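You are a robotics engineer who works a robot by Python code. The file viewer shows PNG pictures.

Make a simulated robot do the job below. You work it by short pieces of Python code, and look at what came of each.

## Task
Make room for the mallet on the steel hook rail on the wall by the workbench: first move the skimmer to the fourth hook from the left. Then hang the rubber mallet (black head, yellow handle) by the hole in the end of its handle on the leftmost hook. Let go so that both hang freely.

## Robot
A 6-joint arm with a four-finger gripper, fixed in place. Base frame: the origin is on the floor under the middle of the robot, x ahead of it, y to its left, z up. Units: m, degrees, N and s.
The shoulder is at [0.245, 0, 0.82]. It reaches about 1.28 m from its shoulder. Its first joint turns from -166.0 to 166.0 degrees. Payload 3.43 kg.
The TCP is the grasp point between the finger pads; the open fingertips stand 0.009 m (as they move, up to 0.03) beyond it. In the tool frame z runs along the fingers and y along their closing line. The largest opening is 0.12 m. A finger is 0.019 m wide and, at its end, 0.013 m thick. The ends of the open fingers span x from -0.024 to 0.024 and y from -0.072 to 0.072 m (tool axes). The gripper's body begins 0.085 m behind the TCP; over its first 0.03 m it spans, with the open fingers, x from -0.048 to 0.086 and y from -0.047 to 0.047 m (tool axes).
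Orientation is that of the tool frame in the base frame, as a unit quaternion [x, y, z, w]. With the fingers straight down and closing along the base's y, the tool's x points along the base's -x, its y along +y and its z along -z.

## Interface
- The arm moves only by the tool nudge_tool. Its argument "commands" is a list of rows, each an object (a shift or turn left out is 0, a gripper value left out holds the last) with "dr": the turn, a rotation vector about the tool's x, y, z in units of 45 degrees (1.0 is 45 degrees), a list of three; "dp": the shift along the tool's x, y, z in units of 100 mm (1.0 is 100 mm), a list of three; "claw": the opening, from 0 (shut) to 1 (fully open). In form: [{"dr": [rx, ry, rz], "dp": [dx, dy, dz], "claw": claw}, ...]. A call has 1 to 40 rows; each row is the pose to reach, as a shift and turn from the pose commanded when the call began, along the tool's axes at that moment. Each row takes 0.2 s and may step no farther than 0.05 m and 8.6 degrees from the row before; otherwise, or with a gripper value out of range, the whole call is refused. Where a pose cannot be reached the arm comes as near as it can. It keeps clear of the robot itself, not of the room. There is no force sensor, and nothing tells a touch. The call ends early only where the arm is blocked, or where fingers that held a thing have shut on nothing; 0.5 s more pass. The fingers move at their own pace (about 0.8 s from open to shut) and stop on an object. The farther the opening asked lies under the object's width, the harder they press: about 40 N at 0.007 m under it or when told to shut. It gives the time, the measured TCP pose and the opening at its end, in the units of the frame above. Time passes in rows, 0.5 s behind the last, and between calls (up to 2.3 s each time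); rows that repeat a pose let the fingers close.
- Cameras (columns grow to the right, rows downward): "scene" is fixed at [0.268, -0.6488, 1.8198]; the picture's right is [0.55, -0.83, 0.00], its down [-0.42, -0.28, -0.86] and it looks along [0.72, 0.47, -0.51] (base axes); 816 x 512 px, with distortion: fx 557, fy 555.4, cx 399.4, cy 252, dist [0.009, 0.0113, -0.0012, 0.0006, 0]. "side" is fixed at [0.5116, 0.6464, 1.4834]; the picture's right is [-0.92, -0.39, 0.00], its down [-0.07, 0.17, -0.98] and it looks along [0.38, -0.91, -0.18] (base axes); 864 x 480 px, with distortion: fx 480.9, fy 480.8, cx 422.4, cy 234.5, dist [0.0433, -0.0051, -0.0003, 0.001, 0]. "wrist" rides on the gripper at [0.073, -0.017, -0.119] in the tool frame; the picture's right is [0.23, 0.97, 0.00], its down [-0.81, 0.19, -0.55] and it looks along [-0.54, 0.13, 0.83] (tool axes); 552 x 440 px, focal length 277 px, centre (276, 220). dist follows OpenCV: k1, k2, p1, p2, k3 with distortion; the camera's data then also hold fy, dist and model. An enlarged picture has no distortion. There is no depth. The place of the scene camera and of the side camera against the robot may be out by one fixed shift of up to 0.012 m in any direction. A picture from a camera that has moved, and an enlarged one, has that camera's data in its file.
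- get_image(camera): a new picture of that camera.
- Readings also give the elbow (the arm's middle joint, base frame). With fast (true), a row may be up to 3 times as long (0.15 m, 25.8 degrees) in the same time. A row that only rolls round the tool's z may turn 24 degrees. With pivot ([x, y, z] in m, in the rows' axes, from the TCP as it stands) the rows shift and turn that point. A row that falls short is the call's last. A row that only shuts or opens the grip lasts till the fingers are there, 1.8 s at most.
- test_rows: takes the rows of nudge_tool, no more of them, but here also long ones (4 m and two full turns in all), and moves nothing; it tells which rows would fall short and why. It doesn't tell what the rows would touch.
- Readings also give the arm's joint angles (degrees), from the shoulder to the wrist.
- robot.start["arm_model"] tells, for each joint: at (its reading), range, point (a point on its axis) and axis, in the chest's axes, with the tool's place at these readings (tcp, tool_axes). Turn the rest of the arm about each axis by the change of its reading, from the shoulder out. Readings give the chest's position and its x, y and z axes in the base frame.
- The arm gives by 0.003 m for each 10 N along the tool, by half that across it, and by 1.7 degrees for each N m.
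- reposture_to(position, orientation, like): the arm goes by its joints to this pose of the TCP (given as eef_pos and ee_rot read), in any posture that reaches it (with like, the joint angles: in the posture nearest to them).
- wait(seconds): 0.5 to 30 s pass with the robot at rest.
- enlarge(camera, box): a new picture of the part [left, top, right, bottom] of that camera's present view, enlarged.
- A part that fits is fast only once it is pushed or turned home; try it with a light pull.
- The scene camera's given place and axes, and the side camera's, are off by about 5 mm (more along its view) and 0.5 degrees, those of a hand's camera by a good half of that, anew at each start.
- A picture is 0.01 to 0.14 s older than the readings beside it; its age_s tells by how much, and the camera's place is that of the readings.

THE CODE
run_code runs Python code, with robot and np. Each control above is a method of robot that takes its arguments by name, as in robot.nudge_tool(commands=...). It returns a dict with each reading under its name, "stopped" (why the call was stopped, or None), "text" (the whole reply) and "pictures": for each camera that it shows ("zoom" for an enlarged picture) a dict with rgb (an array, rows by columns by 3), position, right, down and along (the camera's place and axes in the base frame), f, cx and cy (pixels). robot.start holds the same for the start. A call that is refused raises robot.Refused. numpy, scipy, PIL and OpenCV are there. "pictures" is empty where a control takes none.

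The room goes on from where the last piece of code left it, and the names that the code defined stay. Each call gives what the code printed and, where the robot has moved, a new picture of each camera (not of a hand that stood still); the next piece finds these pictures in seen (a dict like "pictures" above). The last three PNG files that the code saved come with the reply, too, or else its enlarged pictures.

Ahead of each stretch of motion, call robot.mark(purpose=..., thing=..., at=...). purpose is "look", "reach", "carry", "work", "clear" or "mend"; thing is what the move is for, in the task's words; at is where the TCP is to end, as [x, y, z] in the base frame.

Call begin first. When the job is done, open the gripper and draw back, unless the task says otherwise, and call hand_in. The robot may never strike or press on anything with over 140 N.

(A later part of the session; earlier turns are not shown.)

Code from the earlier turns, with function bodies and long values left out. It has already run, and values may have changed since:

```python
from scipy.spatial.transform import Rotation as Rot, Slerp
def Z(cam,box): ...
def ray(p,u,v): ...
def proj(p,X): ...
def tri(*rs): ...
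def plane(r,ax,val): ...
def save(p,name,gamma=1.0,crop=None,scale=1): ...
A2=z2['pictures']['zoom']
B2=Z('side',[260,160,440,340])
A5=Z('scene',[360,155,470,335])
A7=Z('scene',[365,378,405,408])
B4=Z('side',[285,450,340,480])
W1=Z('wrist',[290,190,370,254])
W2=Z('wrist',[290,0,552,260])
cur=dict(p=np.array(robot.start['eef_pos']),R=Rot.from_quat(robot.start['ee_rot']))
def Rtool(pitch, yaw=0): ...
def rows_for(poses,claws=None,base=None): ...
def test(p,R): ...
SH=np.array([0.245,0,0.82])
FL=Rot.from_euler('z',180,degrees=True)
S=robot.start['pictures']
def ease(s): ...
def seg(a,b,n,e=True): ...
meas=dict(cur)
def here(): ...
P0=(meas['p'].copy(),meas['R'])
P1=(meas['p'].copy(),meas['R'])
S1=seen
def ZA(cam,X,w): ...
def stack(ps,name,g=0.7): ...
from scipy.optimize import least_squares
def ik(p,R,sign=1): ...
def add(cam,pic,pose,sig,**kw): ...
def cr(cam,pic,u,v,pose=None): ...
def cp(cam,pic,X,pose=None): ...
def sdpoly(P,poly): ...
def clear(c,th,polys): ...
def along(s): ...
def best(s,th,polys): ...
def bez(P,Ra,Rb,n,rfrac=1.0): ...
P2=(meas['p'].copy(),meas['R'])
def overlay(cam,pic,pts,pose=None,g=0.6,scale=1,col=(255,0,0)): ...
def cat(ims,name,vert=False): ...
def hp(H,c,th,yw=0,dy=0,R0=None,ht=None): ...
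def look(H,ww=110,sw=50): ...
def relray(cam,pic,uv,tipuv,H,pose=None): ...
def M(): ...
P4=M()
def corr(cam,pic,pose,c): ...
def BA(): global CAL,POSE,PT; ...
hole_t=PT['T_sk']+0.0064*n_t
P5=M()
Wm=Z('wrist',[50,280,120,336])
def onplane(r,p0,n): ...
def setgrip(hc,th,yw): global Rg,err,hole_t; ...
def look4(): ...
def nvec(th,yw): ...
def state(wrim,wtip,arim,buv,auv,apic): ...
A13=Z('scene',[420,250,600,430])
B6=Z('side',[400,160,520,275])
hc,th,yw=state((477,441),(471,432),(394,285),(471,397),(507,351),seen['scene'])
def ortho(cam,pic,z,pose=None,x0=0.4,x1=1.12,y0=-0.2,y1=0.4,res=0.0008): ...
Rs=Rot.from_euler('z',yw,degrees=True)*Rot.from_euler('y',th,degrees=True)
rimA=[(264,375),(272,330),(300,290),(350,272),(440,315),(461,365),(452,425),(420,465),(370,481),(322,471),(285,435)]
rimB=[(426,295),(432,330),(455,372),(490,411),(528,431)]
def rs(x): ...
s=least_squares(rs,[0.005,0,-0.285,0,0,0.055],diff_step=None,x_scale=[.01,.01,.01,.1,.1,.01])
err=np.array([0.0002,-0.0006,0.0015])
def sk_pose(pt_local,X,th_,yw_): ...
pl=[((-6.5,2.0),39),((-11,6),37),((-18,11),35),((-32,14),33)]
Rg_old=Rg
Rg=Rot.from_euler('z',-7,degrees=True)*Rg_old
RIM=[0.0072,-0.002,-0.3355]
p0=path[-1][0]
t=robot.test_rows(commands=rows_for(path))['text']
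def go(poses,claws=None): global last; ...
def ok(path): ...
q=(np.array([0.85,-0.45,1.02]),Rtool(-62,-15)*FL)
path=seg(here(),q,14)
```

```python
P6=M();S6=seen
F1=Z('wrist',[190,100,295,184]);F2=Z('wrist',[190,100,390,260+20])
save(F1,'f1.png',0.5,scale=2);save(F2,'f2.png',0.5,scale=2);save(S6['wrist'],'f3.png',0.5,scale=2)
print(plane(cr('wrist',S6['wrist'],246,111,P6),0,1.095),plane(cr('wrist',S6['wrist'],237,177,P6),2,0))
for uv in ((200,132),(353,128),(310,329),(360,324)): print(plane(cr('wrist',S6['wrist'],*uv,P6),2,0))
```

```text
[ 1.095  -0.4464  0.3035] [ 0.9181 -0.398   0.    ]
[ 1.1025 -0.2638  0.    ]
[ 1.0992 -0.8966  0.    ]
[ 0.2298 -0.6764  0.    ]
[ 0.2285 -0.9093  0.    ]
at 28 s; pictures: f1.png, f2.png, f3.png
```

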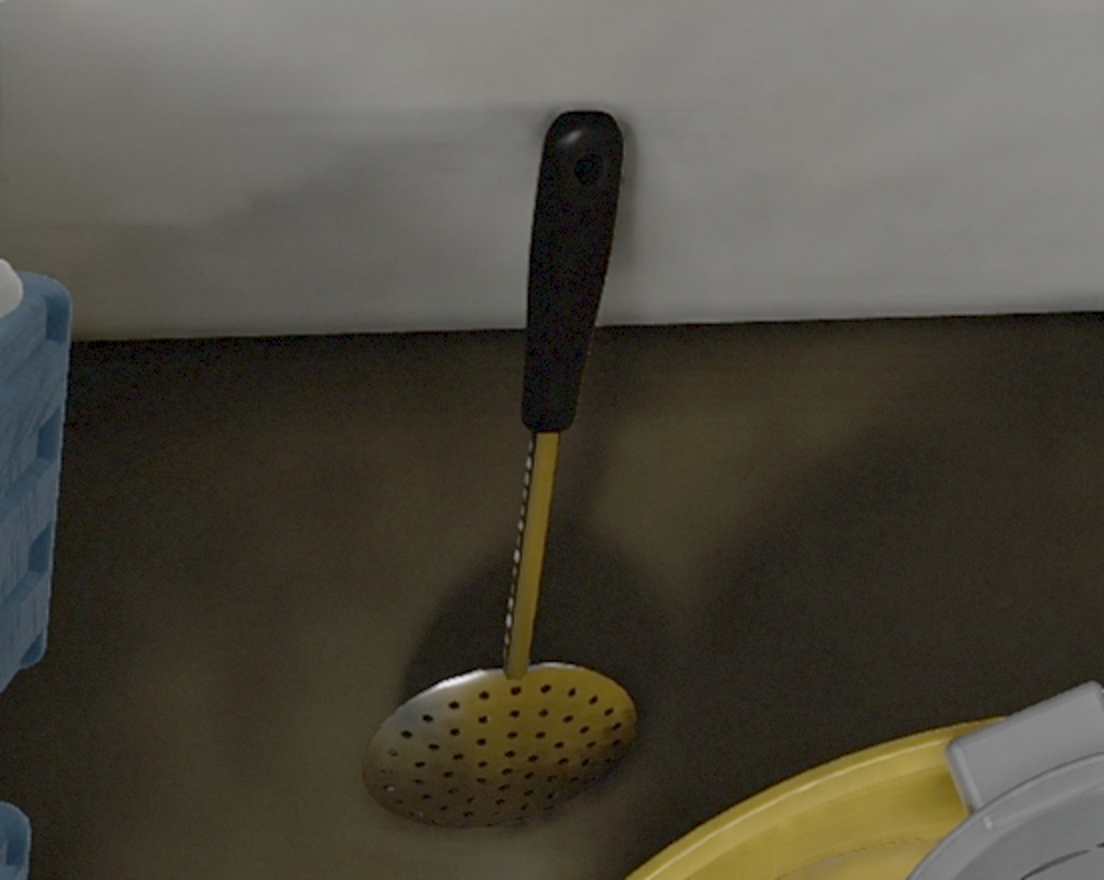

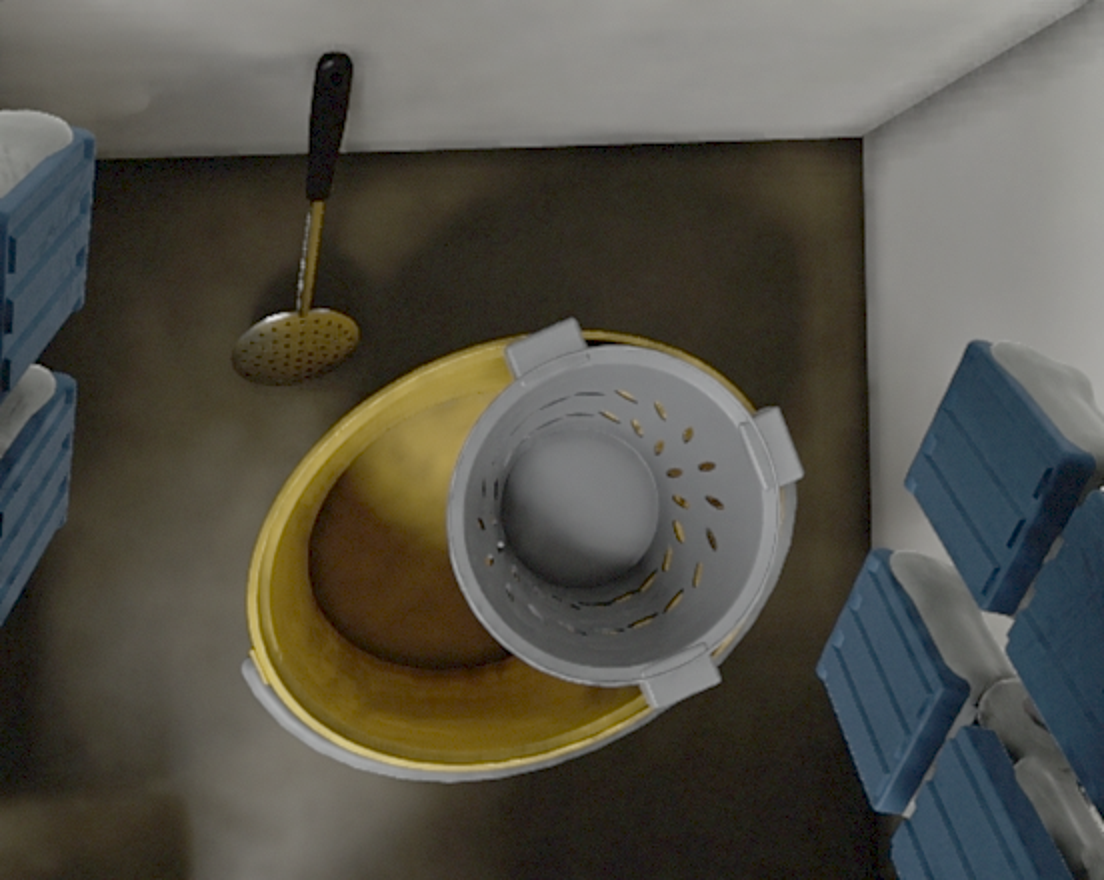

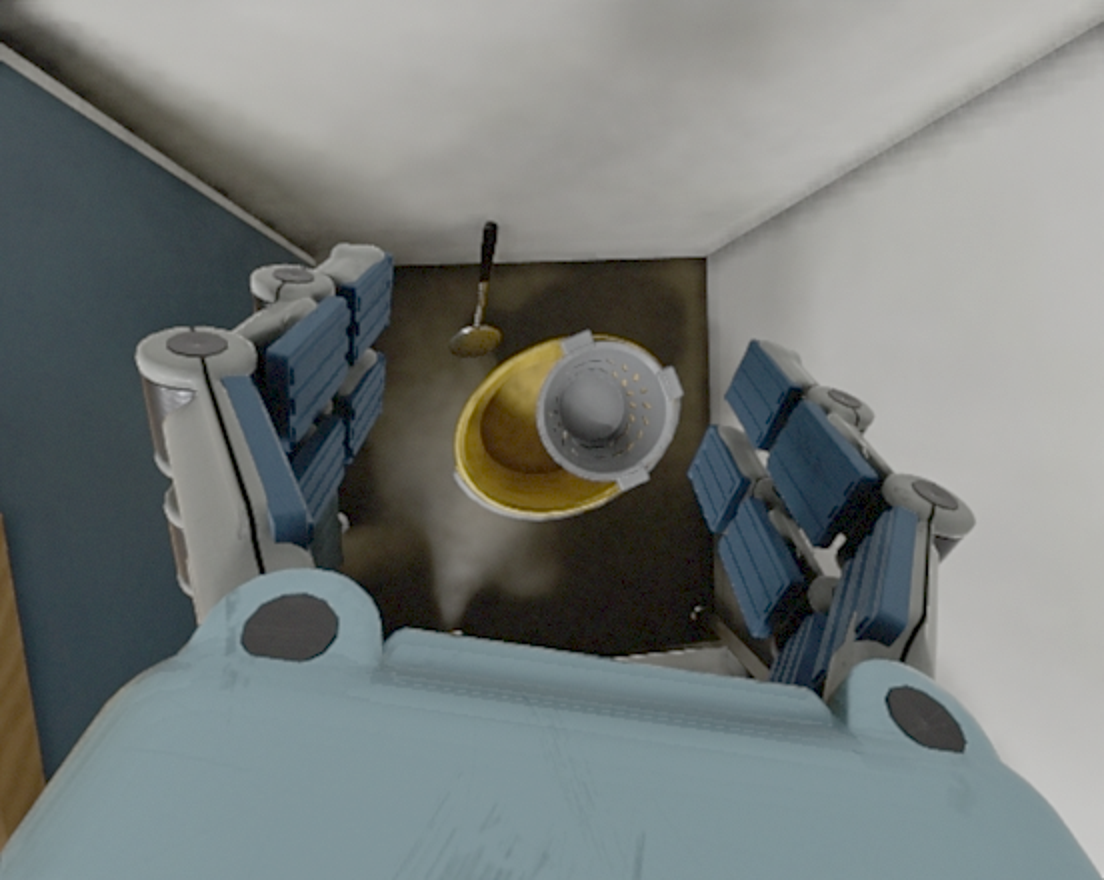

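```python
data=[([13.3,15.3,86.6],P0),([20.1,3.9,109.9],P1),([15.3,12.3,102.6],P2),([19.2,7.0,50.8],P4),([38.9,29.1,39.6],P5),([41.3,11.4,98.2],P6),
([44.8,16.0,55.3],(np.array([0.9164,-0.4285,1.4473]),Rot.from_quat([0.831,-0.04,0.555,-0.016])))]
def fkw(j,x):
    j=np.radians(j);r=x[0]*np.sin(j[1])+x[1]*np.sin(j[2])+x[2];z=x[0]*np.cos(j[1])+x[1]*np.cos(j[2])+x[4]
    return SH+[r*np.cos(j[0]),-r*np.sin(j[0]),z]
s=least_squares(lambda x:np.concatenate([fkw(j,x)+P[1].apply([0,0,x[3]])-P[0] for j,P in data]),[.5,.45,.1,.243,0]);print(s.x,s.fun.reshape(-1,3)*1000);KX=s.x
print(last['text'])
for z in (0.36,0.33,0.30,0.27,0.24,0.21):
    X=np.array([1.095,-0.446,0.3035])+(z-0.3035)*np.array([0.177,-0.048,0.3035])/0.3035
    R=Rtool(-60,-15)*FL
    print(z,test(X-R.apply([0,0,0.02]),R))
B7=Z('side',[640,240,864,480]);save(B7,'b.png',0.6)
```

```text
[ 0.5041  0.4476  0.1055  0.2498 -0.0162] [[-3.6423 -3.9621 -3.7587]
 [ 0.162  -2.891   3.4281]
 [-0.4178 -3.7793  5.2043]
 [-4.2288 -3.0944  0.619 ]
 [-6.0056 -7.5397  0.9924]
 [-4.1561 -9.1724 -6.5703]
 [-6.2094 -7.4974  0.0851]]
time: 27.9
eef_pos: [0.85, -0.4482, 1.0204]
ee_rot: [0.962, -0.126, 0.241, 0.03]
width: 0.0954
joint angles: [41.3, 11.4, 0.0, 98.2, 14.0, 64.5, 150.5]
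elbow: [0.3182, -0.0648, 1.309]
joints allow a turn about the tool's z of: [20.0, -320.0]
chest position: [0.2553, -0.0004, 0.816]
chest axes: [[0.9999, 0.0, -0.0133], [0.0, 1.0, 0.0], [0.0133, 0.0, 0.9999]]
0.36 every row is in reach
0.33 every row is in reach
0.3 every row is in reach
0.27 every row is in reach
0.24 would fall short: row 1 (row 1: joint 2 at its end (1 is at the shoulder); short by 0.008 m and 0.0 degrees; no clear posture reaches the last pose from here)
0.21 would fall short: row 1 (row 1: joint 2 at its end (1 is at the shoulder); short by 0.03 m and 0.0 degrees; no clear posture reaches the last pose from here)
at 28 s; pictures: scene, wrist, side, b.png
```

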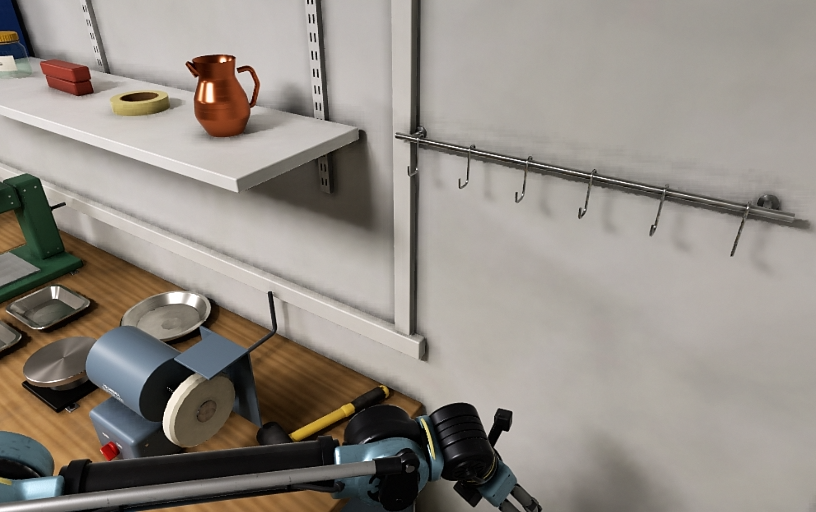

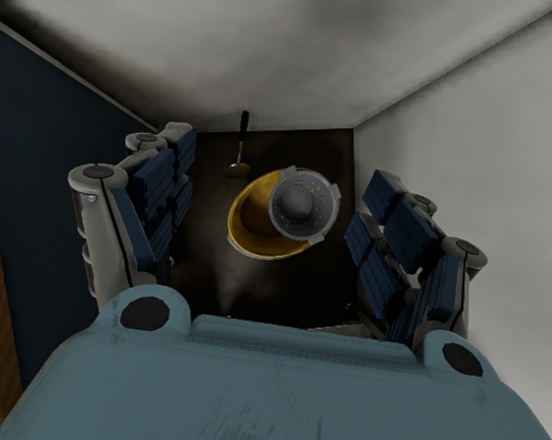

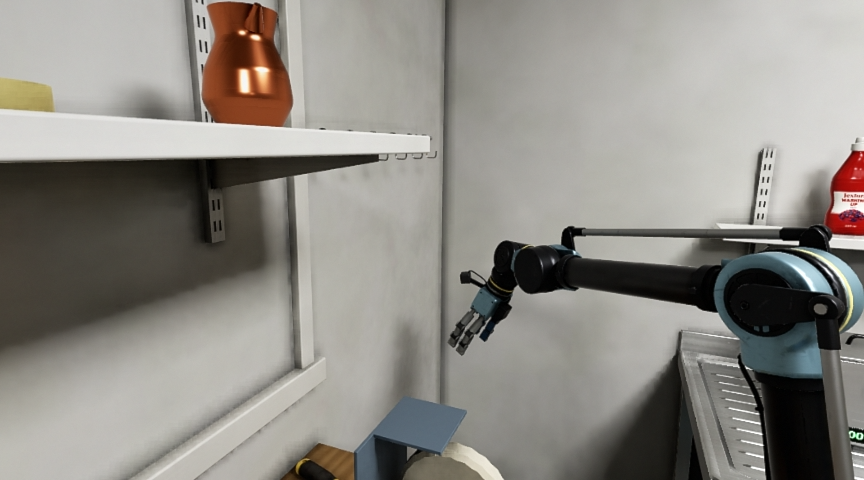

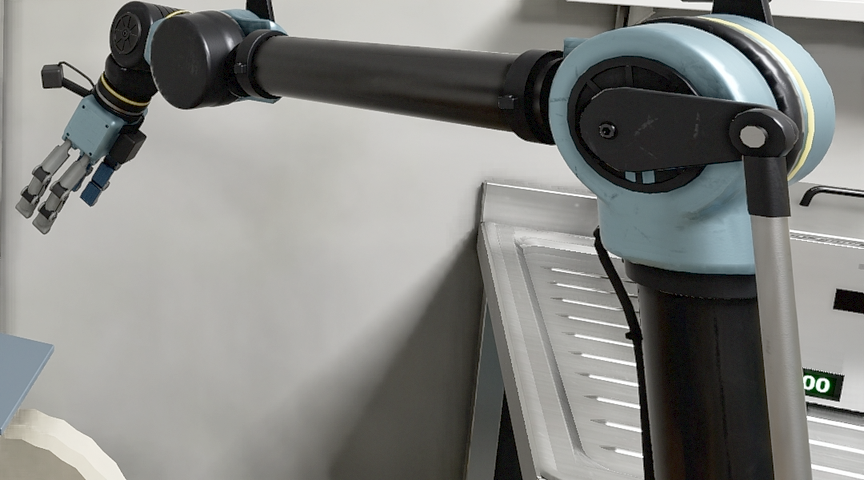

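```python
def fkw(j,x):
    j=np.radians(np.array(j)+[x[5],x[6],x[7]]);r=x[0]*np.sin(j[1])+x[1]*np.sin(j[2])+x[2];z=x[0]*np.cos(j[1])+x[1]*np.cos(j[2])+x[4]
    return SH+[r*np.cos(j[0]),-r*np.sin(j[0]),z]
s=least_squares(lambda x:np.r_[np.concatenate([fkw(j,x)+P[1].apply([0,0,x[3]])-P[0] for j,P in data]),(x[0]-.5)*3,x[4]*1],[.5,.45,.1,.243,0,0,0,0]);print(s.x,s.fun[:-2].reshape(-1,3)*1000);KX=s.x
ims=[]
for pic,el in ((S['side'],[0.3724,-0.0314,1.3036]),(S6['side'],[0.3182,-0.0648,1.309])):
    pts=[SH+(np.array(el)-SH)*t for t in np.linspace(0.4,1,13)]
    ims.append(overlay('side',pic,pts,scale=2.5).crop((1560,550,2160,1200)))
    print([ (X-pic['position'])@pic['along'] for X in pts[::4]])
cat(ims,'b.png')
pts=[SH+(np.array([0.3724,-0.0314,1.3036])-SH)*t for t in np.linspace(0.4,1,13)]
overlay('scene',S['scene'],pts,scale=2.5).crop((0,550,1100,1280)).save('a.png')
def dline(r,a,b):
    n=np.cross(r[1],np.array(b)-a);n/=np.linalg.norm(n);return (r[0]-a)@n
for uv in ((640,300),(655,470),(598,250),(630,335),(553,100),(835,90)): print(uv,dline(cr('side',B7,*uv),SH,[0.3182,-0.0648,1.309]))
for uv in ((729,410),(739,470),(793,410),(802,470)): print(uv,dline(cr('side',S['side'],*uv),SH,[0.3724,-0.0314,1.3036]))
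for uv in ((2,260),(22,395)): print(plane(cr('wrist',S6['wrist'],*uv,P6),2,0.8465))
```

```text
[ 0.4996  0.4449  0.096   0.2443 -0.0029 -0.7451  1.7826  0.8105] [[ 0.1934  4.3142 -0.1394]
 [-0.5543  3.3218  2.2397]
 [-1.2786  3.8554  0.8614]
 [-0.1272  0.5922  3.1202]
 [-1.7542 -3.2054 -0.9716]
 [-0.2333 -2.9307 -2.0356]
 [-1.7793 -5.5185 -0.1501]]
[np.float64(0.5996896159999999), np.float64(0.5977166039999999), np.float64(0.5957435919999999), np.float64(0.5937705799999999)]
[np.float64(0.603141672), np.float64(0.6028946879999999), np.float64(0.602647704), np.float64(0.6024007199999999)]
(640, 300) -0.047375250298182195
(655, 470) -0.04631798206200398
(598, 250) -0.06795219950045406
(630, 335) -0.054134568231696836
(553, 100) -0.08656123989361023
(835, 90) 0.05387766586482249
(729, 410) -0.048124028588128864
(739, 470) -0.05144893517858265
(793, 410) 0.01526471212878191
(802, 470) 0.011284356170167547
[ 0.7996 -0.1722  0.8465]
[ 0.6463 -0.17    0.8465]
at 28 s; pictures: b.png, a.png
```

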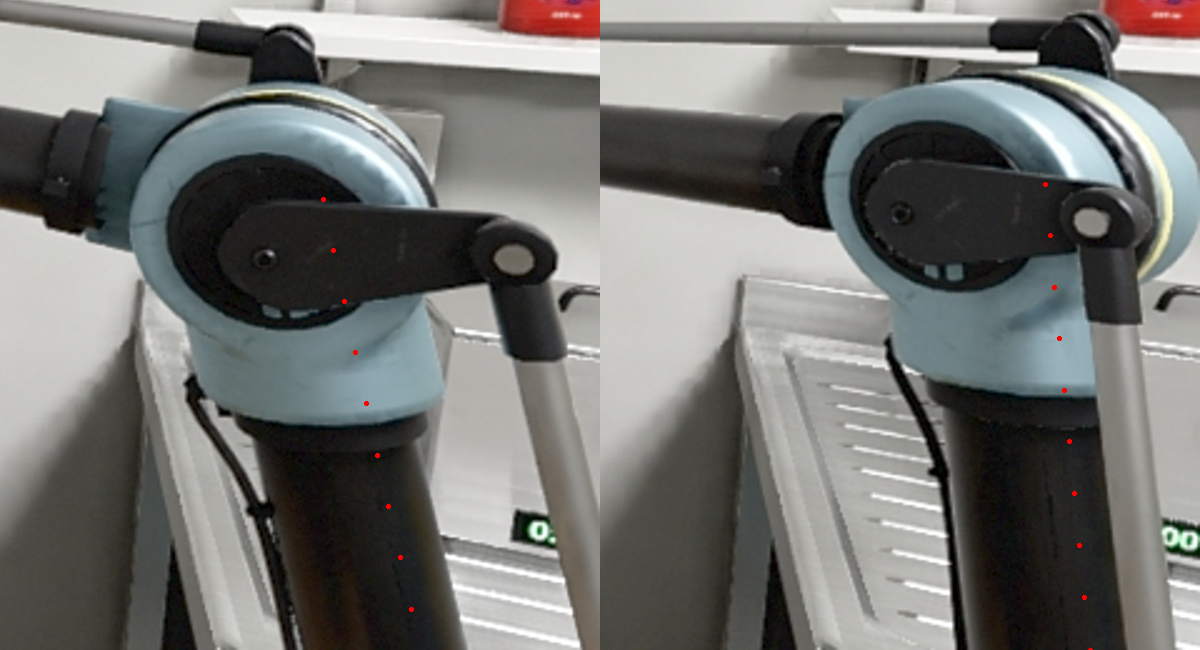

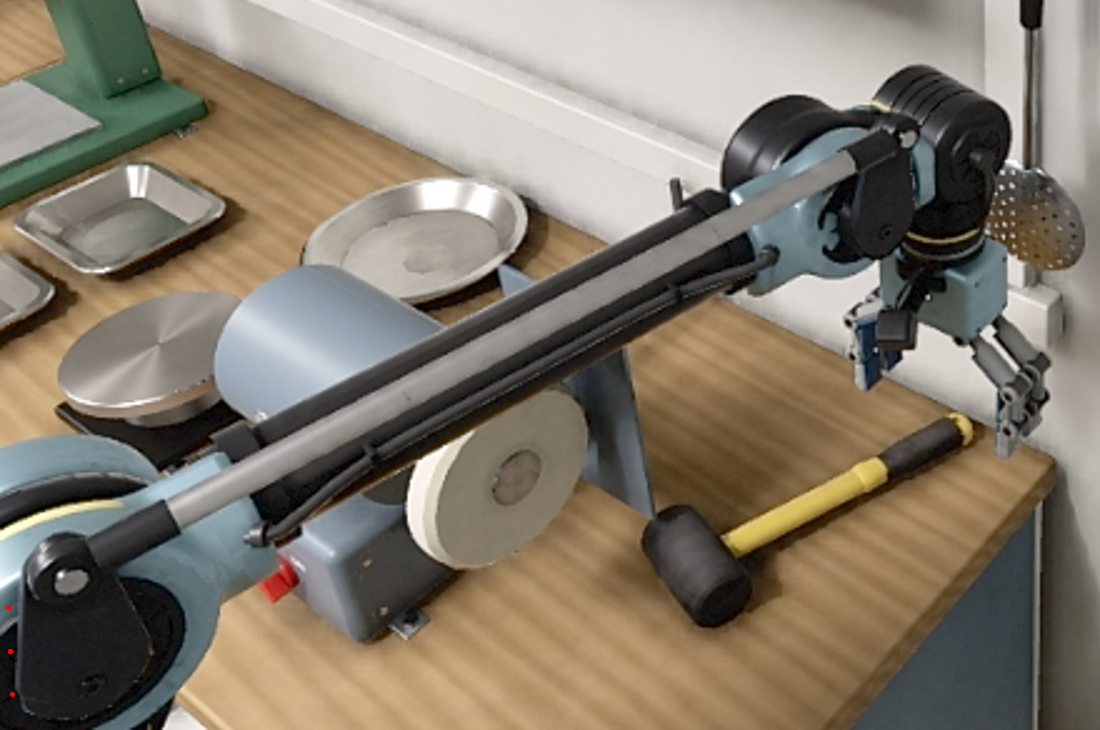

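```python
TILT=Rot.from_rotvec([0,0.0133,0])
def fkw(j,x):
    j=np.radians(np.array(j)+[x[5],x[6],x[7]]);r=x[0]*np.sin(j[1])+x[1]*np.sin(j[2])+x[2];z=x[0]*np.cos(j[1])+x[1]*np.cos(j[2])+x[4]
    return TILT.apply(SH+[r*np.cos(j[0]),-r*np.sin(j[0]),z])
s=least_squares(lambda x:np.r_[np.concatenate([fkw(j,x)+P[1].apply([0,0,x[3]])-P[0] for j,P in data]),x[5:]*0.01,x[4]*1],[.5,.45,.1,.243,0,0,0,0]);print(s.x,s.fun[:-4].reshape(-1,3)*1000);KX=s.x
L1,L2,L3,LT=KX[:4]
def ik(p,R,sign=1,full=False):
    p=TILT.inv().apply(np.array(p));R=TILT.inv()*R
    w=p-R.apply([0,0,LT]);d=w-SH
    hd=np.arctan2(d[1],d[0]);r=np.hypot(d[0],d[1])-L3;D=np.hypot(r,d[2])
    a=np.arctan2(r,d[2]);c=(L1**2+D**2-L2**2)/(2*L1*D)
    j2=a-np.arccos(np.clip(c,-1,1))
    j3=np.arctan2(r-L1*np.sin(j2),d[2]-L1*np.cos(j2))
    F=Rot.from_euler('z',hd)*Rot.from_euler('y',np.pi/2)
    e=(F.inv()*R).as_euler('ZYZ',degrees=True)
    if sign<0: e=np.array([e[0]+180,-e[1],e[2]+180])
    e=(e+180)%360-180
    out=np.round(np.r_[-np.degrees(hd),np.degrees(j2),np.degrees(j3),e,D*100],1)
    if full:
        h=np.array([np.cos(hd),np.sin(hd),0]);el=SH+L1*(np.sin(j2)*h+[0,0,np.cos(j2)])
        return out,TILT.apply(np.array([SH,el,w-L3*h,w]))
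    return out
print(ik(*P6),ik(*P5))
def dbench(X,x0=0.4955):
    X=np.atleast_2d(X);return np.linalg.norm(np.c_[np.maximum(x0-X[:,0],0),np.maximum(-0.1475-X[:,1],0),np.maximum(X[:,2]-0.8465,0)],axis=1).min()
def armclear(p,R):
    j,P=ik(p,R,full=True);t=np.linspace(0,1,200)[:,None]
    return j,dbench(P[0]+t*(P[1]-P[0])),dbench(P[1]+t*(P[2]-P[1]))
top=np.array([1.092,-0.446,0.302]);ud=np.array([0.177,-0.048,0.3035]);ud/=np.linalg.norm(ud)
for d in (0.010,0.02,0.035):
    res=[]
    for pit in range(-72,-44,2):
        for yw_ in range(-50,50,4):
            R=Rtool(pit,yw_)*FL;j,c,c2=armclear(top-d*ud-R.apply([0,0,0.024]),R)
            if j[1]<=84: res.append((c,pit,yw_,c2,j))
    print(d,max(res,key=lambda r:r[0]))
for uv in ((178/2.5,(692+550)/2.5),(208/2.5,(727+550)/2.5),(1054/2.5,(462+550)/2.5),(790/2.5,(727+550)/2.5)): print(plane(cr('scene',S['scene'],*uv),2,0.8465))
```

```text
[ 0.4979  0.4417  0.1001  0.2433 -0.0002  0.0048 -0.0033  0.0213] [[ 1.2455 -1.0257  0.1059]
 [-0.0681  0.6322  0.4741]
 [-0.8986 -0.943  -0.1831]
 [ 0.9751 -0.0336 -0.2663]
 [ 0.0494  1.0876  0.1021]
 [-0.1182 -0.1418 -0.0166]
 [-0.1856  1.0031 -0.0195]]
[ 41.3  11.4  98.2  14.1  64.6 150.5  68.3] [ 39.   29.2  39.6  42.1  39.  136.8  93.6]
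0.01 (np.float64(0.027684776108392397), -46, 18, np.float64(0.1535580874165617), array([ 37.3,  83.9, 148.1,  39.1,  66.2, 116.1,  79.6]))
0.02 (np.float64(0.025672207163410368), -46, 14, np.float64(0.1507416454269958), array([ 36.9,  83.9, 150.4,  37.5,  63.5, 119.9,  78.6]))
0.035 (np.float64(0.022961198758160745), -50, 14, np.float64(0.1468558175538337), array([ 36.3,  84. , 150.2,  33.5,  65.3, 122.1,  78.8]))
[0.4969 0.3036 0.8465]
[0.4929 0.2539 0.8465]
[ 1.0921 -0.1471  0.8465]
[ 0.742  -0.1235  0.8465]
at 28 s; pictures: none, as the robot has not moved
```

```python
import os,glob
print(sorted(glob.glob('*side*'))[-40:])
def curve_res(uv,pts):
    o=[]
    for q in pts:
        q=np.array(q,float);i=np.argmin(np.linalg.norm(uv[:-1]-q,axis=1));d=uv[i+1]-uv[i];d/=np.linalg.norm(d);e=q-uv[i];o.append(d[0]*e[1]-d[1]*e[0])
    return o
tt=np.linspace(0,2*np.pi,720)
RIMC=np.array([0.0034,0,-0.2831])+Rot.from_rotvec([0,-0.0722,0]).apply(np.c_[0*tt,np.cos(tt),np.sin(tt)]*0.0525)
SKP=dict(hole=[-0.0064,0,0],hend=[0,0,-0.110],junc=[-0.001,0,-0.2335],far=[0.0072,0,-0.3355])
def fitsk(views,x0,floor=0,wall=True):
    def rs(x):
        Rk=Rot.from_euler('ZYZ',x[3:],degrees=True);o=[]
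        for cam,pic,pose,pts,rim,sg in views:
            for n_,uv in pts.items(): o+=list((cp(cam,pic,x[:3]+Rk.apply(SKP[n_]),pose)-uv)/sg/(3 if n_=='hend' else 1))
            if len(rim): o+=list(np.array(curve_res(cp(cam,pic,x[:3]+Rk.apply(RIMC),pose),rim))/sg)
        if floor is not None: o.append(((x[:3]+Rk.apply(RIMC))[:,2].min()-floor)/0.002)
        if wall: o.append(((x[:3]+Rk.apply([0.003,0,0.0125]))[0]+0.001-1.098)/0.003)
        return np.array(o)
    s=least_squares(rs,x0,x_scale=[.01]*3+[1]*3);Rk=Rot.from_euler('ZYZ',s.x[3:],degrees=True);C=s.x[:3]+Rk.apply(RIMC)
    print(s.x,'sd',np.sqrt(np.diag(np.linalg.inv(s.jac.T@s.jac))),'\nres',np.round(s.fun,1),'\ntop',s.x[:3]+Rk.apply([0,0,0.0153]),'foot',C[np.argmin(C[:,2])]);return s.x[:3],Rk
v1=('wrist',F1,P6,dict(hole=np.array((587,168))/2,hend=np.array((548,422))/2,junc=np.array((516,675))/2),np.array([(363,765),(380,722),(440,681),(560,662),(610,678),(636,715),(620,755),(375,800)])/2,1)
hk,Rk=fitsk([v1],[1.085,-0.444,0.29,-15,30,20])
```

```text
[]
[  1.0904  -0.4441   0.2823 -14.6477  34.4555  23.6533] sd [0.0009 0.0006 0.0023 0.2417 0.2333 0.6692] 
res [ 0.2  0.2 -0.3  0.1 -1.  -2.4  0.9 -0.9 -1.2 -0.7 -0.1 -0.1  0.6 -0.8
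  0.2  0.9] 
top [ 1.0987 -0.4463  0.2949] foot [ 0.9147 -0.4079  0.0004]
at 28 s; pictures: none, as the robot has not moved
```

```python
print(os.getcwd(),os.listdir('.')[:60])
# table: clearance of upper-arm axis as function of j1,j2
J1=np.arange(20,60.1,0.25);J2=np.arange(60,83.6,0.25)
tl=np.linspace(0.3,1,100)[:,None]
CL=np.zeros((len(J1),len(J2)));CEN=np.zeros((len(J1),len(J2),3))
for i,a_ in enumerate(np.radians(J1)):
    h=np.array([np.cos(a_),-np.sin(a_),0])
    for k,b_ in enumerate(np.radians(J2)):
        el=SH+L1*(np.sin(b_)*h+[0,0,np.cos(b_)]);CL[i,k]=dbench(TILT.apply(SH+tl*(el-SH)));CEN[i,k]=el+L3*h
LAT=np.c_[np.sin(np.radians(J1)),np.cos(np.radians(J1)),0*J1][:,None,:]
def bestclear(X,lt=0.2433+0.022):
    d=TILT.inv().apply(X)-CEN;la=(d*LAT).sum(-1);ip=np.sqrt((d**2).sum(-1)-la**2)
    okk=(np.abs(la)<lt)&(ip<=L2+np.sqrt(np.maximum(lt**2-la**2,0)))
    return (CL*okk).max()*1000
for x in (1.088,1.05,1.0,0.95,0.9):
    print('x',x)
    for z in (0.34,0.32,0.30,0.28,0.26,0.22):
        print(z,[int(bestclear(np.array([x,y,z]))) for y in (-0.3,-0.35,-0.4,-0.45,-0.5,-0.55,-0.6)])
```

```text
/workdir/runs/start0 ['now.json', 'a5.png', '.link', 'b4.png', 'w2.png', 'f3.png', 'a2.png', '.new', 'a.png', 'g.png', '.mark', 'a7.png', 'f2.png', 'a6.png', 'w.png', 'w4.png', '.shown', 'a8.png', 'printed.txt', 'w5.png', 'pics', 'g2.png', 'f1.png', 'b3.png', 'g34.png', 'g1.png', 'w3.png', 'o.png', 'w1.png', 'm.png', 'b.png']
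x 1.088
0.34 [52, 50, 46, 41, 46, 51, 52]
0.32 [43, 40, 37, 34, 40, 43, 40]
0.3 [34, 31, 27, 27, 31, 31, 0]
0.28 [24, 21, 17, 17, 18, 0, 0]
0.26 [15, 11, 7, 2, 0, 0, 0]
0.22 [0, 0, 0, 0, 0, 0, 0]
x 1.05
0.34 [60, 58, 55, 52, 60, 66, 69]
0.32 [51, 49, 46, 48, 55, 60, 61]
0.3 [42, 39, 36, 41, 48, 51, 49]
0.28 [32, 30, 26, 33, 38, 38, 0]
0.26 [22, 20, 17, 22, 23, 0, 0]
0.22 [3, 0, 0, 0, 0, 0, 0]
x 1.0
0.34 [69, 68, 66, 68, 76, 83, 87]
0.32 [60, 59, 56, 64, 71, 77, 81]
0.3 [51, 49, 50, 58, 66, 71, 74]
0.28 [41, 39, 44, 52, 58, 63, 63]
0.26 [31, 29, 35, 44, 49, 51, 40]
0.22 [11, 9, 11, 12, 0, 0, 0]
x 0.95
0.34 [78, 77, 76, 83, 93, 100, 104]
0.32 [68, 68, 70, 80, 88, 95, 100]
0.3 [58, 58, 66, 75, 83, 89, 94]
0.28 [49, 49, 60, 69, 77, 82, 86]
0.26 [38, 43, 54, 62, 69, 74, 74]
0.22 [18, 23, 33, 40, 43, 0, 0]
x 0.9
0.34 [85, 85, 89, 100, 107, 115, 121]
0.32 [75, 75, 86, 96, 104, 111, 116]
0.3 [65, 70, 82, 91, 100, 106, 111]
0.28 [55, 66, 76, 87, 94, 101, 104]
0.26 [45, 58, 70, 80, 87, 93, 96]
0.22 [28, 41, 52, 61, 67, 68, 0]
at 28 s; pictures: none, as the robot has not moved
```

```python
for nm,uv in dict(a=(248,600),b=(275,495),c=(330,425),d=(400,376),e=(500,338),f=(600,329),g=(690,352),clip1=(505,348),clip2=(572,318),near=(450,775),right=(795,500)).items():
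    print(nm,[plane(cr('wrist',F2,uv[0]/2,uv[1]/2,P6),2,z) for z in (0.24,0.28)])
for uv in ((310,560),(440,668),(350,462)): print('base',plane(cr('wrist',F2,uv[0]/2,uv[1]/2,P6),2,0.005))
ims=[]
for z in (0.22,0.26,0.30):
    pts=[plane(cr('wrist',F2,uv[0]/2,uv[1]/2,P6),2,z) for uv in ((275,495),(330,425),(400,376),(500,338),(600,329),(690,352),(572,318))]
    ims.append(overlay('wrist',S['wrist'],pts,P0,scale=5).crop((350,0,1150,220)))
cat(ims,'w.png',True)
cat([overlay('scene',A7,[],g=0.6).crop((200,80,560,420)).resize((540,510)),overlay('side',B4,[],g=0.6).crop((140,100,500,440)).resize((540,510))],'a.png')
cat([overlay('wrist',W1,[],P0).crop((110,200,300,380)).resize((570,540)),overlay('wrist',Wm,[],P5).crop((190,120,380,300)).resize((570,540))],'b.png')
```

```text
a [array([ 0.7578, -0.3648,  0.24  ]), array([ 0.7622, -0.3677,  0.28  ])]
b [array([ 0.8275, -0.3877,  0.24  ]), array([ 0.8288, -0.3896,  0.28  ])]
c [array([ 0.8722, -0.4274,  0.24  ]), array([ 0.8716, -0.4276,  0.28  ])]
d [array([ 0.9025, -0.4763,  0.24  ]), array([ 0.9005, -0.4743,  0.28  ])]
e [array([ 0.9246, -0.5453,  0.24  ]), array([ 0.9217, -0.5403,  0.28  ])]
f [array([ 0.9276, -0.6141,  0.24  ]), array([ 0.9246, -0.6062,  0.28  ])]
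g [array([ 0.9093, -0.6761,  0.24  ]), array([ 0.907 , -0.6655,  0.28  ])]
clip1 [array([ 0.9178, -0.5483,  0.24  ]), array([ 0.9152, -0.5433,  0.28  ])]
clip2 [array([ 0.9358, -0.5951,  0.24  ]), array([ 0.9324, -0.588 ,  0.28  ])]
near [array([ 0.6264, -0.4946,  0.24  ]), array([ 0.6365, -0.4919,  0.28  ])]
right [array([ 0.8035, -0.7474,  0.24  ]), array([ 0.8058, -0.7337,  0.28  ])]
base [ 0.7631 -0.4021  0.005 ]
base [ 0.6625 -0.5073  0.005 ]
base [ 0.844  -0.4411  0.005 ]
at 28 s; pictures: w.png, a.png, b.png
```

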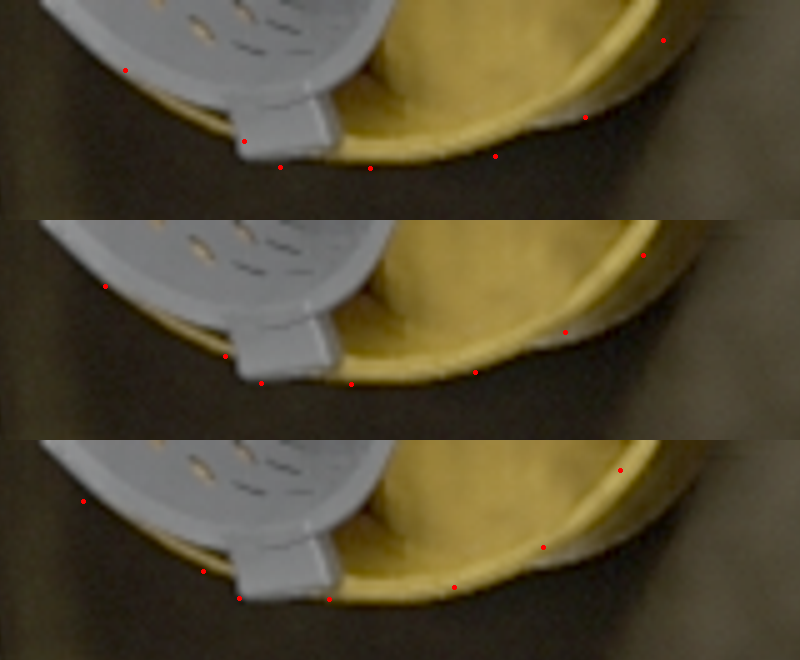

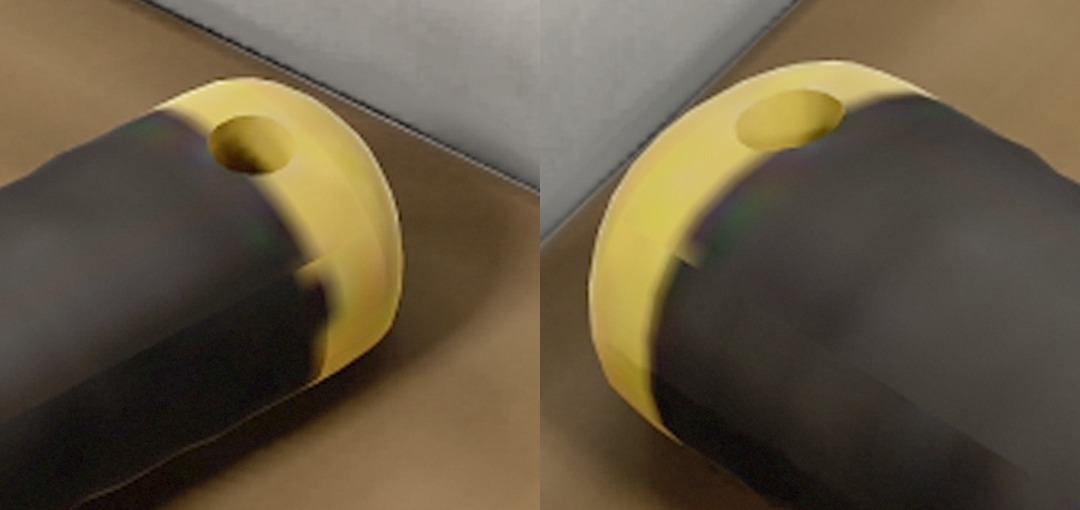

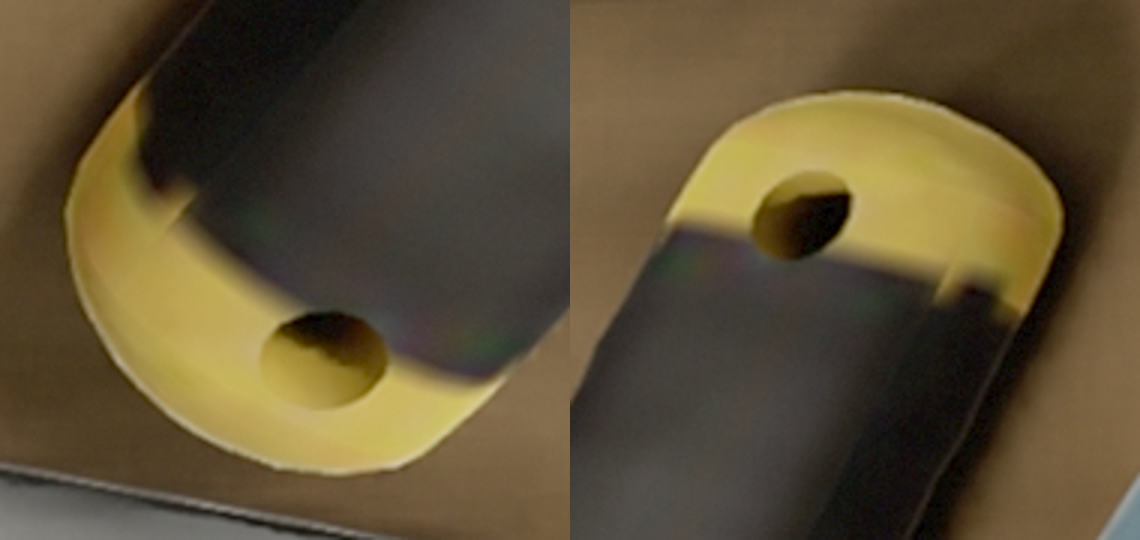

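```python
P0c=POSE[id(P0)];P5c=POSE[id(P5)]
print(tri(cr('scene',A2,222,291),cr('wrist',W2,409,113,P0c)))
print(tri(cr('scene',A2,445,180),cr('wrist',W2,251,290,P0c)))
MH=PT['mh'].copy()
def mframe(yaw,sl): return Rot.from_euler('z',yaw,degrees=True)*Rot.from_euler('y',90+sl,degrees=True)
Rm=mframe(-18,3.5)
def support(r,o,Rm):
    # ray in mallet frame -> normal of silhouette line in the section, offset, and axial place
    p=Rm.inv().apply(r[0]-o);d=Rm.inv().apply(r[1]);n=np.array([-d[1],d[0]]);n/=np.linalg.norm(n)
    t=-((p[:2]-[0.012,0])@d[:2])/(d[:2]@d[:2]);return np.round(n,3),round(p[:2]@n*1000,1),round((p[2]+t*d[2])*1000,1)
for nm,cam,pic,pose,pts in (('A7','scene',A7,None,[(305,152),(415,334),(150,232),(260,411),(468,255),(430,152)]),('B4','side',B4,None,[(402,164),(233,394),(173,300),(225,185),(650,310)]),
  ('W1','wrist',W1,P0c,[(160,226),(277,326),(245,125),(378,220),(132,272),(170,343)]),('Wm','wrist',Wm,P5c,[(223,193),(340,225),(160,315),(272,365),(290,150),(340,174)]),
  ('A2','scene',A2,None,[(212,274),(238,310),(320,219),(345,255),(430,162),(452,198)]),('W2','wrist',W2,P0c,[(392,102),(426,122),(315,192),(345,210),(240,280),(264,298)])):
    for uv in pts: print(nm,uv,support(cr(cam,pic,*uv,pose),MH,Rm))
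print(os.listdir('pics')[-5:])
```

```text
(array([0.8267, 0.0182, 0.8793]), [0.0004664738587783798, 0.00046647385877848573])
(array([ 0.9559, -0.0203,  0.8673]), [0.0012401120519413896, 0.0012401120519415151])
A7 (305, 152) (array([-0.665,  0.747]), np.float64(7.3), np.float64(-3.4))
A7 (415, 334) (array([-0.645,  0.764]), np.float64(-24.6), np.float64(0.6))
A7 (150, 232) (array([-0.665,  0.747]), np.float64(6.8), np.float64(-33.1))
A7 (260, 411) (array([-0.646,  0.764]), np.float64(-24.3), np.float64(-28.9))
A7 (468, 255) (array([-0.65,  0.76]), np.float64(-17.6), np.float64(14.8))
A7 (430, 152) (array([-0.66 ,  0.751]), np.float64(-1.1), np.float64(16.4))
B4 (402, 164) (array([0.668, 0.745]), np.float64(-7.1), np.float64(-4.4))
B4 (233, 394) (array([0.636, 0.772]), np.float64(24.3), np.float64(0.2))
B4 (173, 300) (array([0.641, 0.767]), np.float64(19.2), np.float64(18.5))
B4 (225, 185) (array([0.655, 0.755]), np.float64(5.3), np.float64(21.6))
B4 (650, 310) (array([0.668, 0.744]), np.float64(-7.6), np.float64(-54.6))
W1 (160, 226) (array([-0.452,  0.892]), np.float64(-21.5), np.float64(-2.2))
W1 (277, 326) (array([-0.529,  0.849]), np.float64(9.9), np.float64(-3.0))
W1 (245, 125) (array([-0.45 ,  0.893]), np.float64(-22.0), np.float64(-32.6))
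W1 (378, 220) (array([-0.528,  0.849]), np.float64(9.8), np.float64(-36.0))
W1 (132, 272) (array([-0.456,  0.89 ]), np.float64(-19.6), np.float64(10.7))
W1 (170, 343) (array([-0.496,  0.869]), np.float64(-3.7), np.float64(17.8))
Wm (223, 193) (array([-0.492,  0.871]), np.float64(10.2), np.float64(-2.3))
Wm (340, 225) (array([-0.457,  0.89 ]), np.float64(-22.0), np.float64(-1.9))
Wm (160, 315) (array([-0.49 ,  0.872]), np.float64(8.8), np.float64(-37.8))
Wm (272, 365) (array([-0.455,  0.891]), np.float64(-23.6), np.float64(-43.0))
Wm (290, 150) (array([-0.481,  0.877]), np.float64(0.0), np.float64(14.2))
Wm (340, 174) (array([-0.464,  0.886]), np.float64(-15.3), np.float64(11.8))
A2 (212, 274) (array([-0.66 ,  0.751]), np.float64(-0.8), np.float64(-246.8))
A2 (238, 310) (array([-0.647,  0.763]), np.float64(-22.4), np.float64(-241.7))
A2 (320, 219) (array([-0.661,  0.751]), np.float64(-0.1), np.float64(-183.5))
A2 (345, 255) (array([-0.647,  0.763]), np.float64(-22.1), np.float64(-178.9))
A2 (430, 162) (array([-0.661,  0.75 ]), np.float64(1.1), np.float64(-114.8))
A2 (452, 198) (array([-0.648,  0.762]), np.float64(-20.9), np.float64(-111.7))
W2 (392, 102) (array([-0.456,  0.89 ]), np.float64(-19.8), np.float64(-247.2))
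W2 (426, 122) (array([-0.51,  0.86]), np.float64(2.1), np.float64(-248.8))
W2 (315, 192) (array([-0.458,  0.889]), np.float64(-18.9), np.float64(-186.9))
W2 (345, 210) (array([-0.512,  0.859]), np.float64(2.8), np.float64(-189.1))
W2 (240, 280) (array([-0.462,  0.887]), np.float64(-17.5), np.float64(-113.4))
W2 (264, 298) (array([-0.514,  0.858]), np.float64(3.7), np.float64(-114.4))
['043_scene.png', '000_side.png', '092_scene.json', '067_wrist.json', '070_wrist.png']
at 28 s; pictures: none, as the robot has not moved
```

```python
from scipy.optimize import minimize
for pic,j,uvs in ((S['side'],(13.3,15.3),((729,410),(739,470),(793,410),(802,470))),(B7,(41.3,11.4),((640,300),(655,470)))):
    a_,b_=np.radians(j);el=SH+L1*np.array([np.sin(b_)*np.cos(a_),-np.sin(b_)*np.sin(a_),np.cos(b_)])
    print([dline(cr('side',pic,*uv),TILT.apply(SH),TILT.apply(el)) for uv in uvs])
rimpx=[(248,600),(255,545),(275,495),(300,456),(330,425),(365,398),(400,376),(450,353),(500,338),(572,318),(640,335),(690,352),(780,410),(803,475),(780,570),(720,685),(560,760),(450,782),(330,750),(245,675)]
BK=np.array([plane(cr('wrist',F2,u_/2,v_/2,P6),2,0.28) for u_,v_ in rimpx])
def dbucket(X):
    d=sdpoly(X[:,:2],BK[:,:2]);return np.hypot(np.maximum(d,0),np.maximum(X[:,2]-0.29,0))
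def box(x0,x1,y0,y1,z0,z1): return np.array([[x,y,z] for x in np.linspace(x0,x1,3) for y in np.linspace(y0,y1,3) for z in np.linspace(z0,z1,3)])
HAND=np.vstack([box(-.024,.024,-.025,.025,-0.01,.03),box(-.026,.026,-.04,.04,-.09,-0.0),box(-.048,.03,-.047,.047,-.15,-.09),box(.06,.105,-.04,.005,-.15,-.105),box(-.045,.045,-.045,.045,-.24,-.15)])
ang=np.linspace(0,2*np.pi,16,endpoint=False)
# mallet frame: origin hole centre, z to the handle's end, x along the hole (away from the hand), y along the head
MHEAD=np.vstack([np.c_[r_*np.cos(ang),np.full(16,y),-0.275+r_*np.sin(ang)] for y,r_ in ((-.052,.029),(0,.032),(.052,.029))])
MBAR=np.vstack([np.c_[.016*np.cos(ang),.016*np.sin(ang),np.full(16,z)] for z in np.linspace(-0.24,0.012,12)])
def grip_of(al,g,zc):
    R=Rtool(al);return np.array([0,0,-g])-R.apply([0,0,zc]),R
def unit(v): return np.array(v,float)/np.linalg.norm(v)
def barpose(h,u,s,c,psi,io,roll,gap=0):
    b=np.array([np.cos(np.radians(io))*np.cos(np.radians(psi)),np.cos(np.radians(io))*np.sin(np.radians(psi)),-np.sin(np.radians(io))])
    N=unit(np.cross(u,b));need=unit(np.array([0,0,1])-u*u[2])
    C=h+u*(s-0.3355)-N*(0.0155+(0.008 if s>0.2255 else 0.004)+gap)
    Rm=Rot.from_euler('ZYZ',[psi,90+io,roll],degrees=True)
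    return C+b*c,Rm,np.degrees(np.arctan2(np.cross(need,N)@u,N@need))
def evalm(pm,Rm,G):
    p=pm+Rm.apply(G[0]);R=Rm*G[1]
    X=np.vstack([pm+Rm.apply(MHEAD),pm+Rm.apply(MBAR),p+R.apply(HAND)])
    j,c1,c2=armclear(p,R)
    return p,R,j,c1*1000,(1.097-X[:,0].max())*1000,dbucket(X).min()*1000
uk=Rk.apply([0,0,1])
for al in (25,35,42):
  G=grip_of(al,0.2,0.018)
  for s_ in (0.205,0.243):
    def f(x):
        pm,Rm,m=barpose(hk,uk,s_,0.022,*x,gap=0.004);p,R,j,c1,wl,bk=evalm(pm,Rm,G)
        return abs(m)+3*max(0,50-c1)+10*max(0,j[1]-81)+3*max(0,10-wl)+max(0,20-bk)
    o=minimize(f,[80,42,40],method='Nelder-Mead',options=dict(maxfev=400,initial_simplex=np.array([[80,42,40],[75,42,40],[80,48,40],[80,42,-40]])))
    pm,Rm,m=barpose(hk,uk,s_,0.022,*o.x,gap=0.004);e=evalm(pm,Rm,G);print(al,s_,o.x,round(m,1),e[0],e[2:])
```

```text
[np.float64(-0.031012321559142235), np.float64(-0.03552720771625374), np.float64(0.03217019855746276), np.float64(0.027096093601449673)]
[np.float64(-0.03065045407466873), np.float64(-0.031201879890444147)]
25 0.205 [ 84.2952  45.8743 -54.2497] -24.7 [ 1.0081 -0.5599  0.3025] (array([  41.9,   83.3,  155.1,   29.3,   49.4, -170.8,   76.2]), np.float64(49.999985149372655), np.float64(25.58649057869511), np.float64(20.000337678938575))
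25 0.243 [ 76.215   39.8631 -52.913 ] -24.7 [ 1.0117 -0.5764  0.3184] (array([  41.8,   81.7,  153.1,   25.4,   48.9, -157.7,   76.4]), np.float64(50.00000449237272), np.float64(18.29899673200974), np.float64(33.72195148838264))
35 0.205 [ 76.6521  44.6679 -47.3673] -28.4 [ 0.9927 -0.5616  0.3025] (array([  41.7,   81. ,  151.9,   21.4,   58. , -156. ,   76.6]), np.float64(50.019272094054315), np.float64(43.160260056341215), np.float64(20.69921752825801))
35 0.243 [ 79.6005  41.7016 -44.9088] -24.0 [ 1.0226 -0.5765  0.3249] (array([  41.7,   81. ,  145.2,   23.1,   61.3, -156. ,   79.7]), np.float64(50.01525802298416), np.float64(15.687875858616973), np.float64(54.376009030220075))
42 0.205 [ 78.9824  46.5076 -43.7992] -28.6 [ 0.9998 -0.5604  0.3076] (array([  41.7,   81. ,  147. ,   21.3,   65.5, -156.7,   78.9]), np.float64(50.00000000776595), np.float64(38.92125230575117), np.float64(31.470852123018492))
42 0.243 [ 80.8095  44.677  -43.701 ] -25.8 [ 1.0268 -0.5729  0.3325] (array([  41.7,   81. ,  141.5,   23.4,   67.1, -158.1,   81.2]), np.float64(50.000013352320124), np.float64(10.704990373506806), np.float64(61.3917584420713))
at 28 s; pictures: none, as the robot has not moved
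```

```python
def armpt(j1,j2,back,left,up=0,frac=1):
    a_,b_=np.radians([j1,j2]);h=np.array([np.cos(a_),-np.sin(a_),0]);l=np.array([np.sin(a_),np.cos(a_),0])
    return TILT.apply(SH+frac*L1*(np.sin(b_)*h+[0,0,np.cos(b_)])-back*h+left*l+[0,0,up])
o=least_squares(lambda x:np.concatenate([cp('side',S['side'],armpt(*j,*x))-uv for j,uv in (((13.3,15.3),((1560+513)/2.5,(550+260)/2.5)),((41.3,11.4),((1560+492)/2.5,(550+223)/2.5)),((38.9,29.1),(680,315)))]),[.1,.08,0]);print(o.x,o.fun);ROD=o.x
def rodclear(j): return dbench(np.array([armpt(j[0],j[1],ROD[0],ROD[1]-0.012,0,f) for f in np.linspace(0.3,1,100)]))*1000
for j2 in (80,81,82,83): print(j2,rodclear((41.7,j2)))
print('guard',[tri(cr('scene',S1['scene'],*p_),cr('side',S1['side'],*q_)) for p_,q_ in (((247,349),(405,396)),((205,379),(467,410)),((173,358),(441,452)))])
Mo=MH-mframe(-17,4).apply([-0.0125,0,0]);Rm0=mframe(-17,4)
G=grip_of(37,0.197,0.0185)
gp=Mo+Rm0.apply(G[0]);gR=Rm0*G[1];print(gp,ik(gp,gR),'low corner',gp+gR.apply([0.024,0,0.030]),'cam',gp+gR.apply([0.1,-0.017,-0.135]))
print(ik(gp,gR,full=True)[1])
mid=(np.array([0.80,-0.27,1.08]),Rtool(-84,12)*FL);print(ik(*mid),cp('wrist',S6['wrist'],[0.4955,-0.1475,0.8465],mid))
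```

```text
[0.0791 0.0896 0.0215] [ 0.2251 -0.7244 -0.7767 -0.5028  0.7484  1.5762]
80 24.572960310896903
81 18.887155220207397
82 13.222415269463566
83 7.502276662715752
guard [(array([0.7906, 0.0636, 1.1309]), [0.0003726636297598011, 0.0003726636297596363]), (array([0.6946, 0.0653, 1.1309]), [0.002127378987743049, 0.002127378987742915]), (array([0.6974, 0.1615, 1.1298]), [0.0003114156650334916, 0.0003114156650333807])]
[0.8646 0.0067 0.8913] [ -5.4  -0.8 118.8 -14.1  59.   26.4  47.5] low corner [0.861  0.0078 0.8531] cam [0.7092 0.0365 0.9501]
[[ 0.2559  0.      0.8167]
 [ 0.2559 -0.0006  1.3145]
 [ 0.6383  0.036   1.0967]
 [ 0.7379  0.0454  1.0953]]
[ 28.2   4.6  87.9   4.2  84.8 139.6  70.3] [124.1392 272.4603]
at 28 s; pictures: none, as the robot has not moved
```

```python
def frames(p,R):
    j,P=ik(p,R,full=True);F=TILT*Rot.from_euler('z',-j[0],degrees=True);F4=F*Rot.from_euler('x',j[3],degrees=True)
    return j,P,F,F4
j,P,F,F4=frames(*P0)
for nm,base,uv in (('cap',P[2],(627,233)),('j5',P[3],(509,215))):
    o=least_squares(lambda x:cp('side',B2,base+F.apply([0,x[0],0]))-uv,[0.05]);print(nm,o.x,o.fun)
for nm,base,uv in (('capR',P[2],(885/2.5,(233+550)/2.5)),('j5R',P[3],(985/2.5,(160+550)/2.5))):
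    o=least_squares(lambda x:cp('scene',S['scene'],base+F.apply([0,x[0],0]))-uv,[0.05]);print(nm,o.x,o.fun)
def cyl(r,y0,y1): return np.vstack([np.c_[r*np.cos(ang),np.full(16,y),r*np.sin(ang)] for y in np.linspace(y0,y1,5)]+[[[0,y0,0],[0,y1,0]]])
def wristpts(p,R):
    j,P,F,F4=frames(p,R)
    fa=np.vstack([P[2]+t*(P[1]-P[2])+F.apply(cyl(0.03,-0.03,0.03))[::3] for t in (0.1,0.2,0.3,0.4)])
    return np.vstack([P[2]+F.apply(cyl(0.047,-0.055,0.066)),P[3]+F4.apply(cyl(0.036,-0.045,0.045)),fa])
cat([overlay('side',B2,wristpts(*P0)[:164],g=0.6),overlay('scene',A5,wristpts(*P0)[:164])],'g.png',True)
A14=Z('scene',[150,300,310,460]);B8=Z('side',[340,380,520,480]);stack([A14,B8],'a.png',0.8)
```

```text
cap [0.041] [0.5555 1.951 ]
j5 [0.0403] [0.6749 2.8427]
capR [-0.0681] [ 0.014  -0.0204]
j5R [-0.0491] [-0.1895  0.3203]
at 28 s; pictures: g.png, a.png
```

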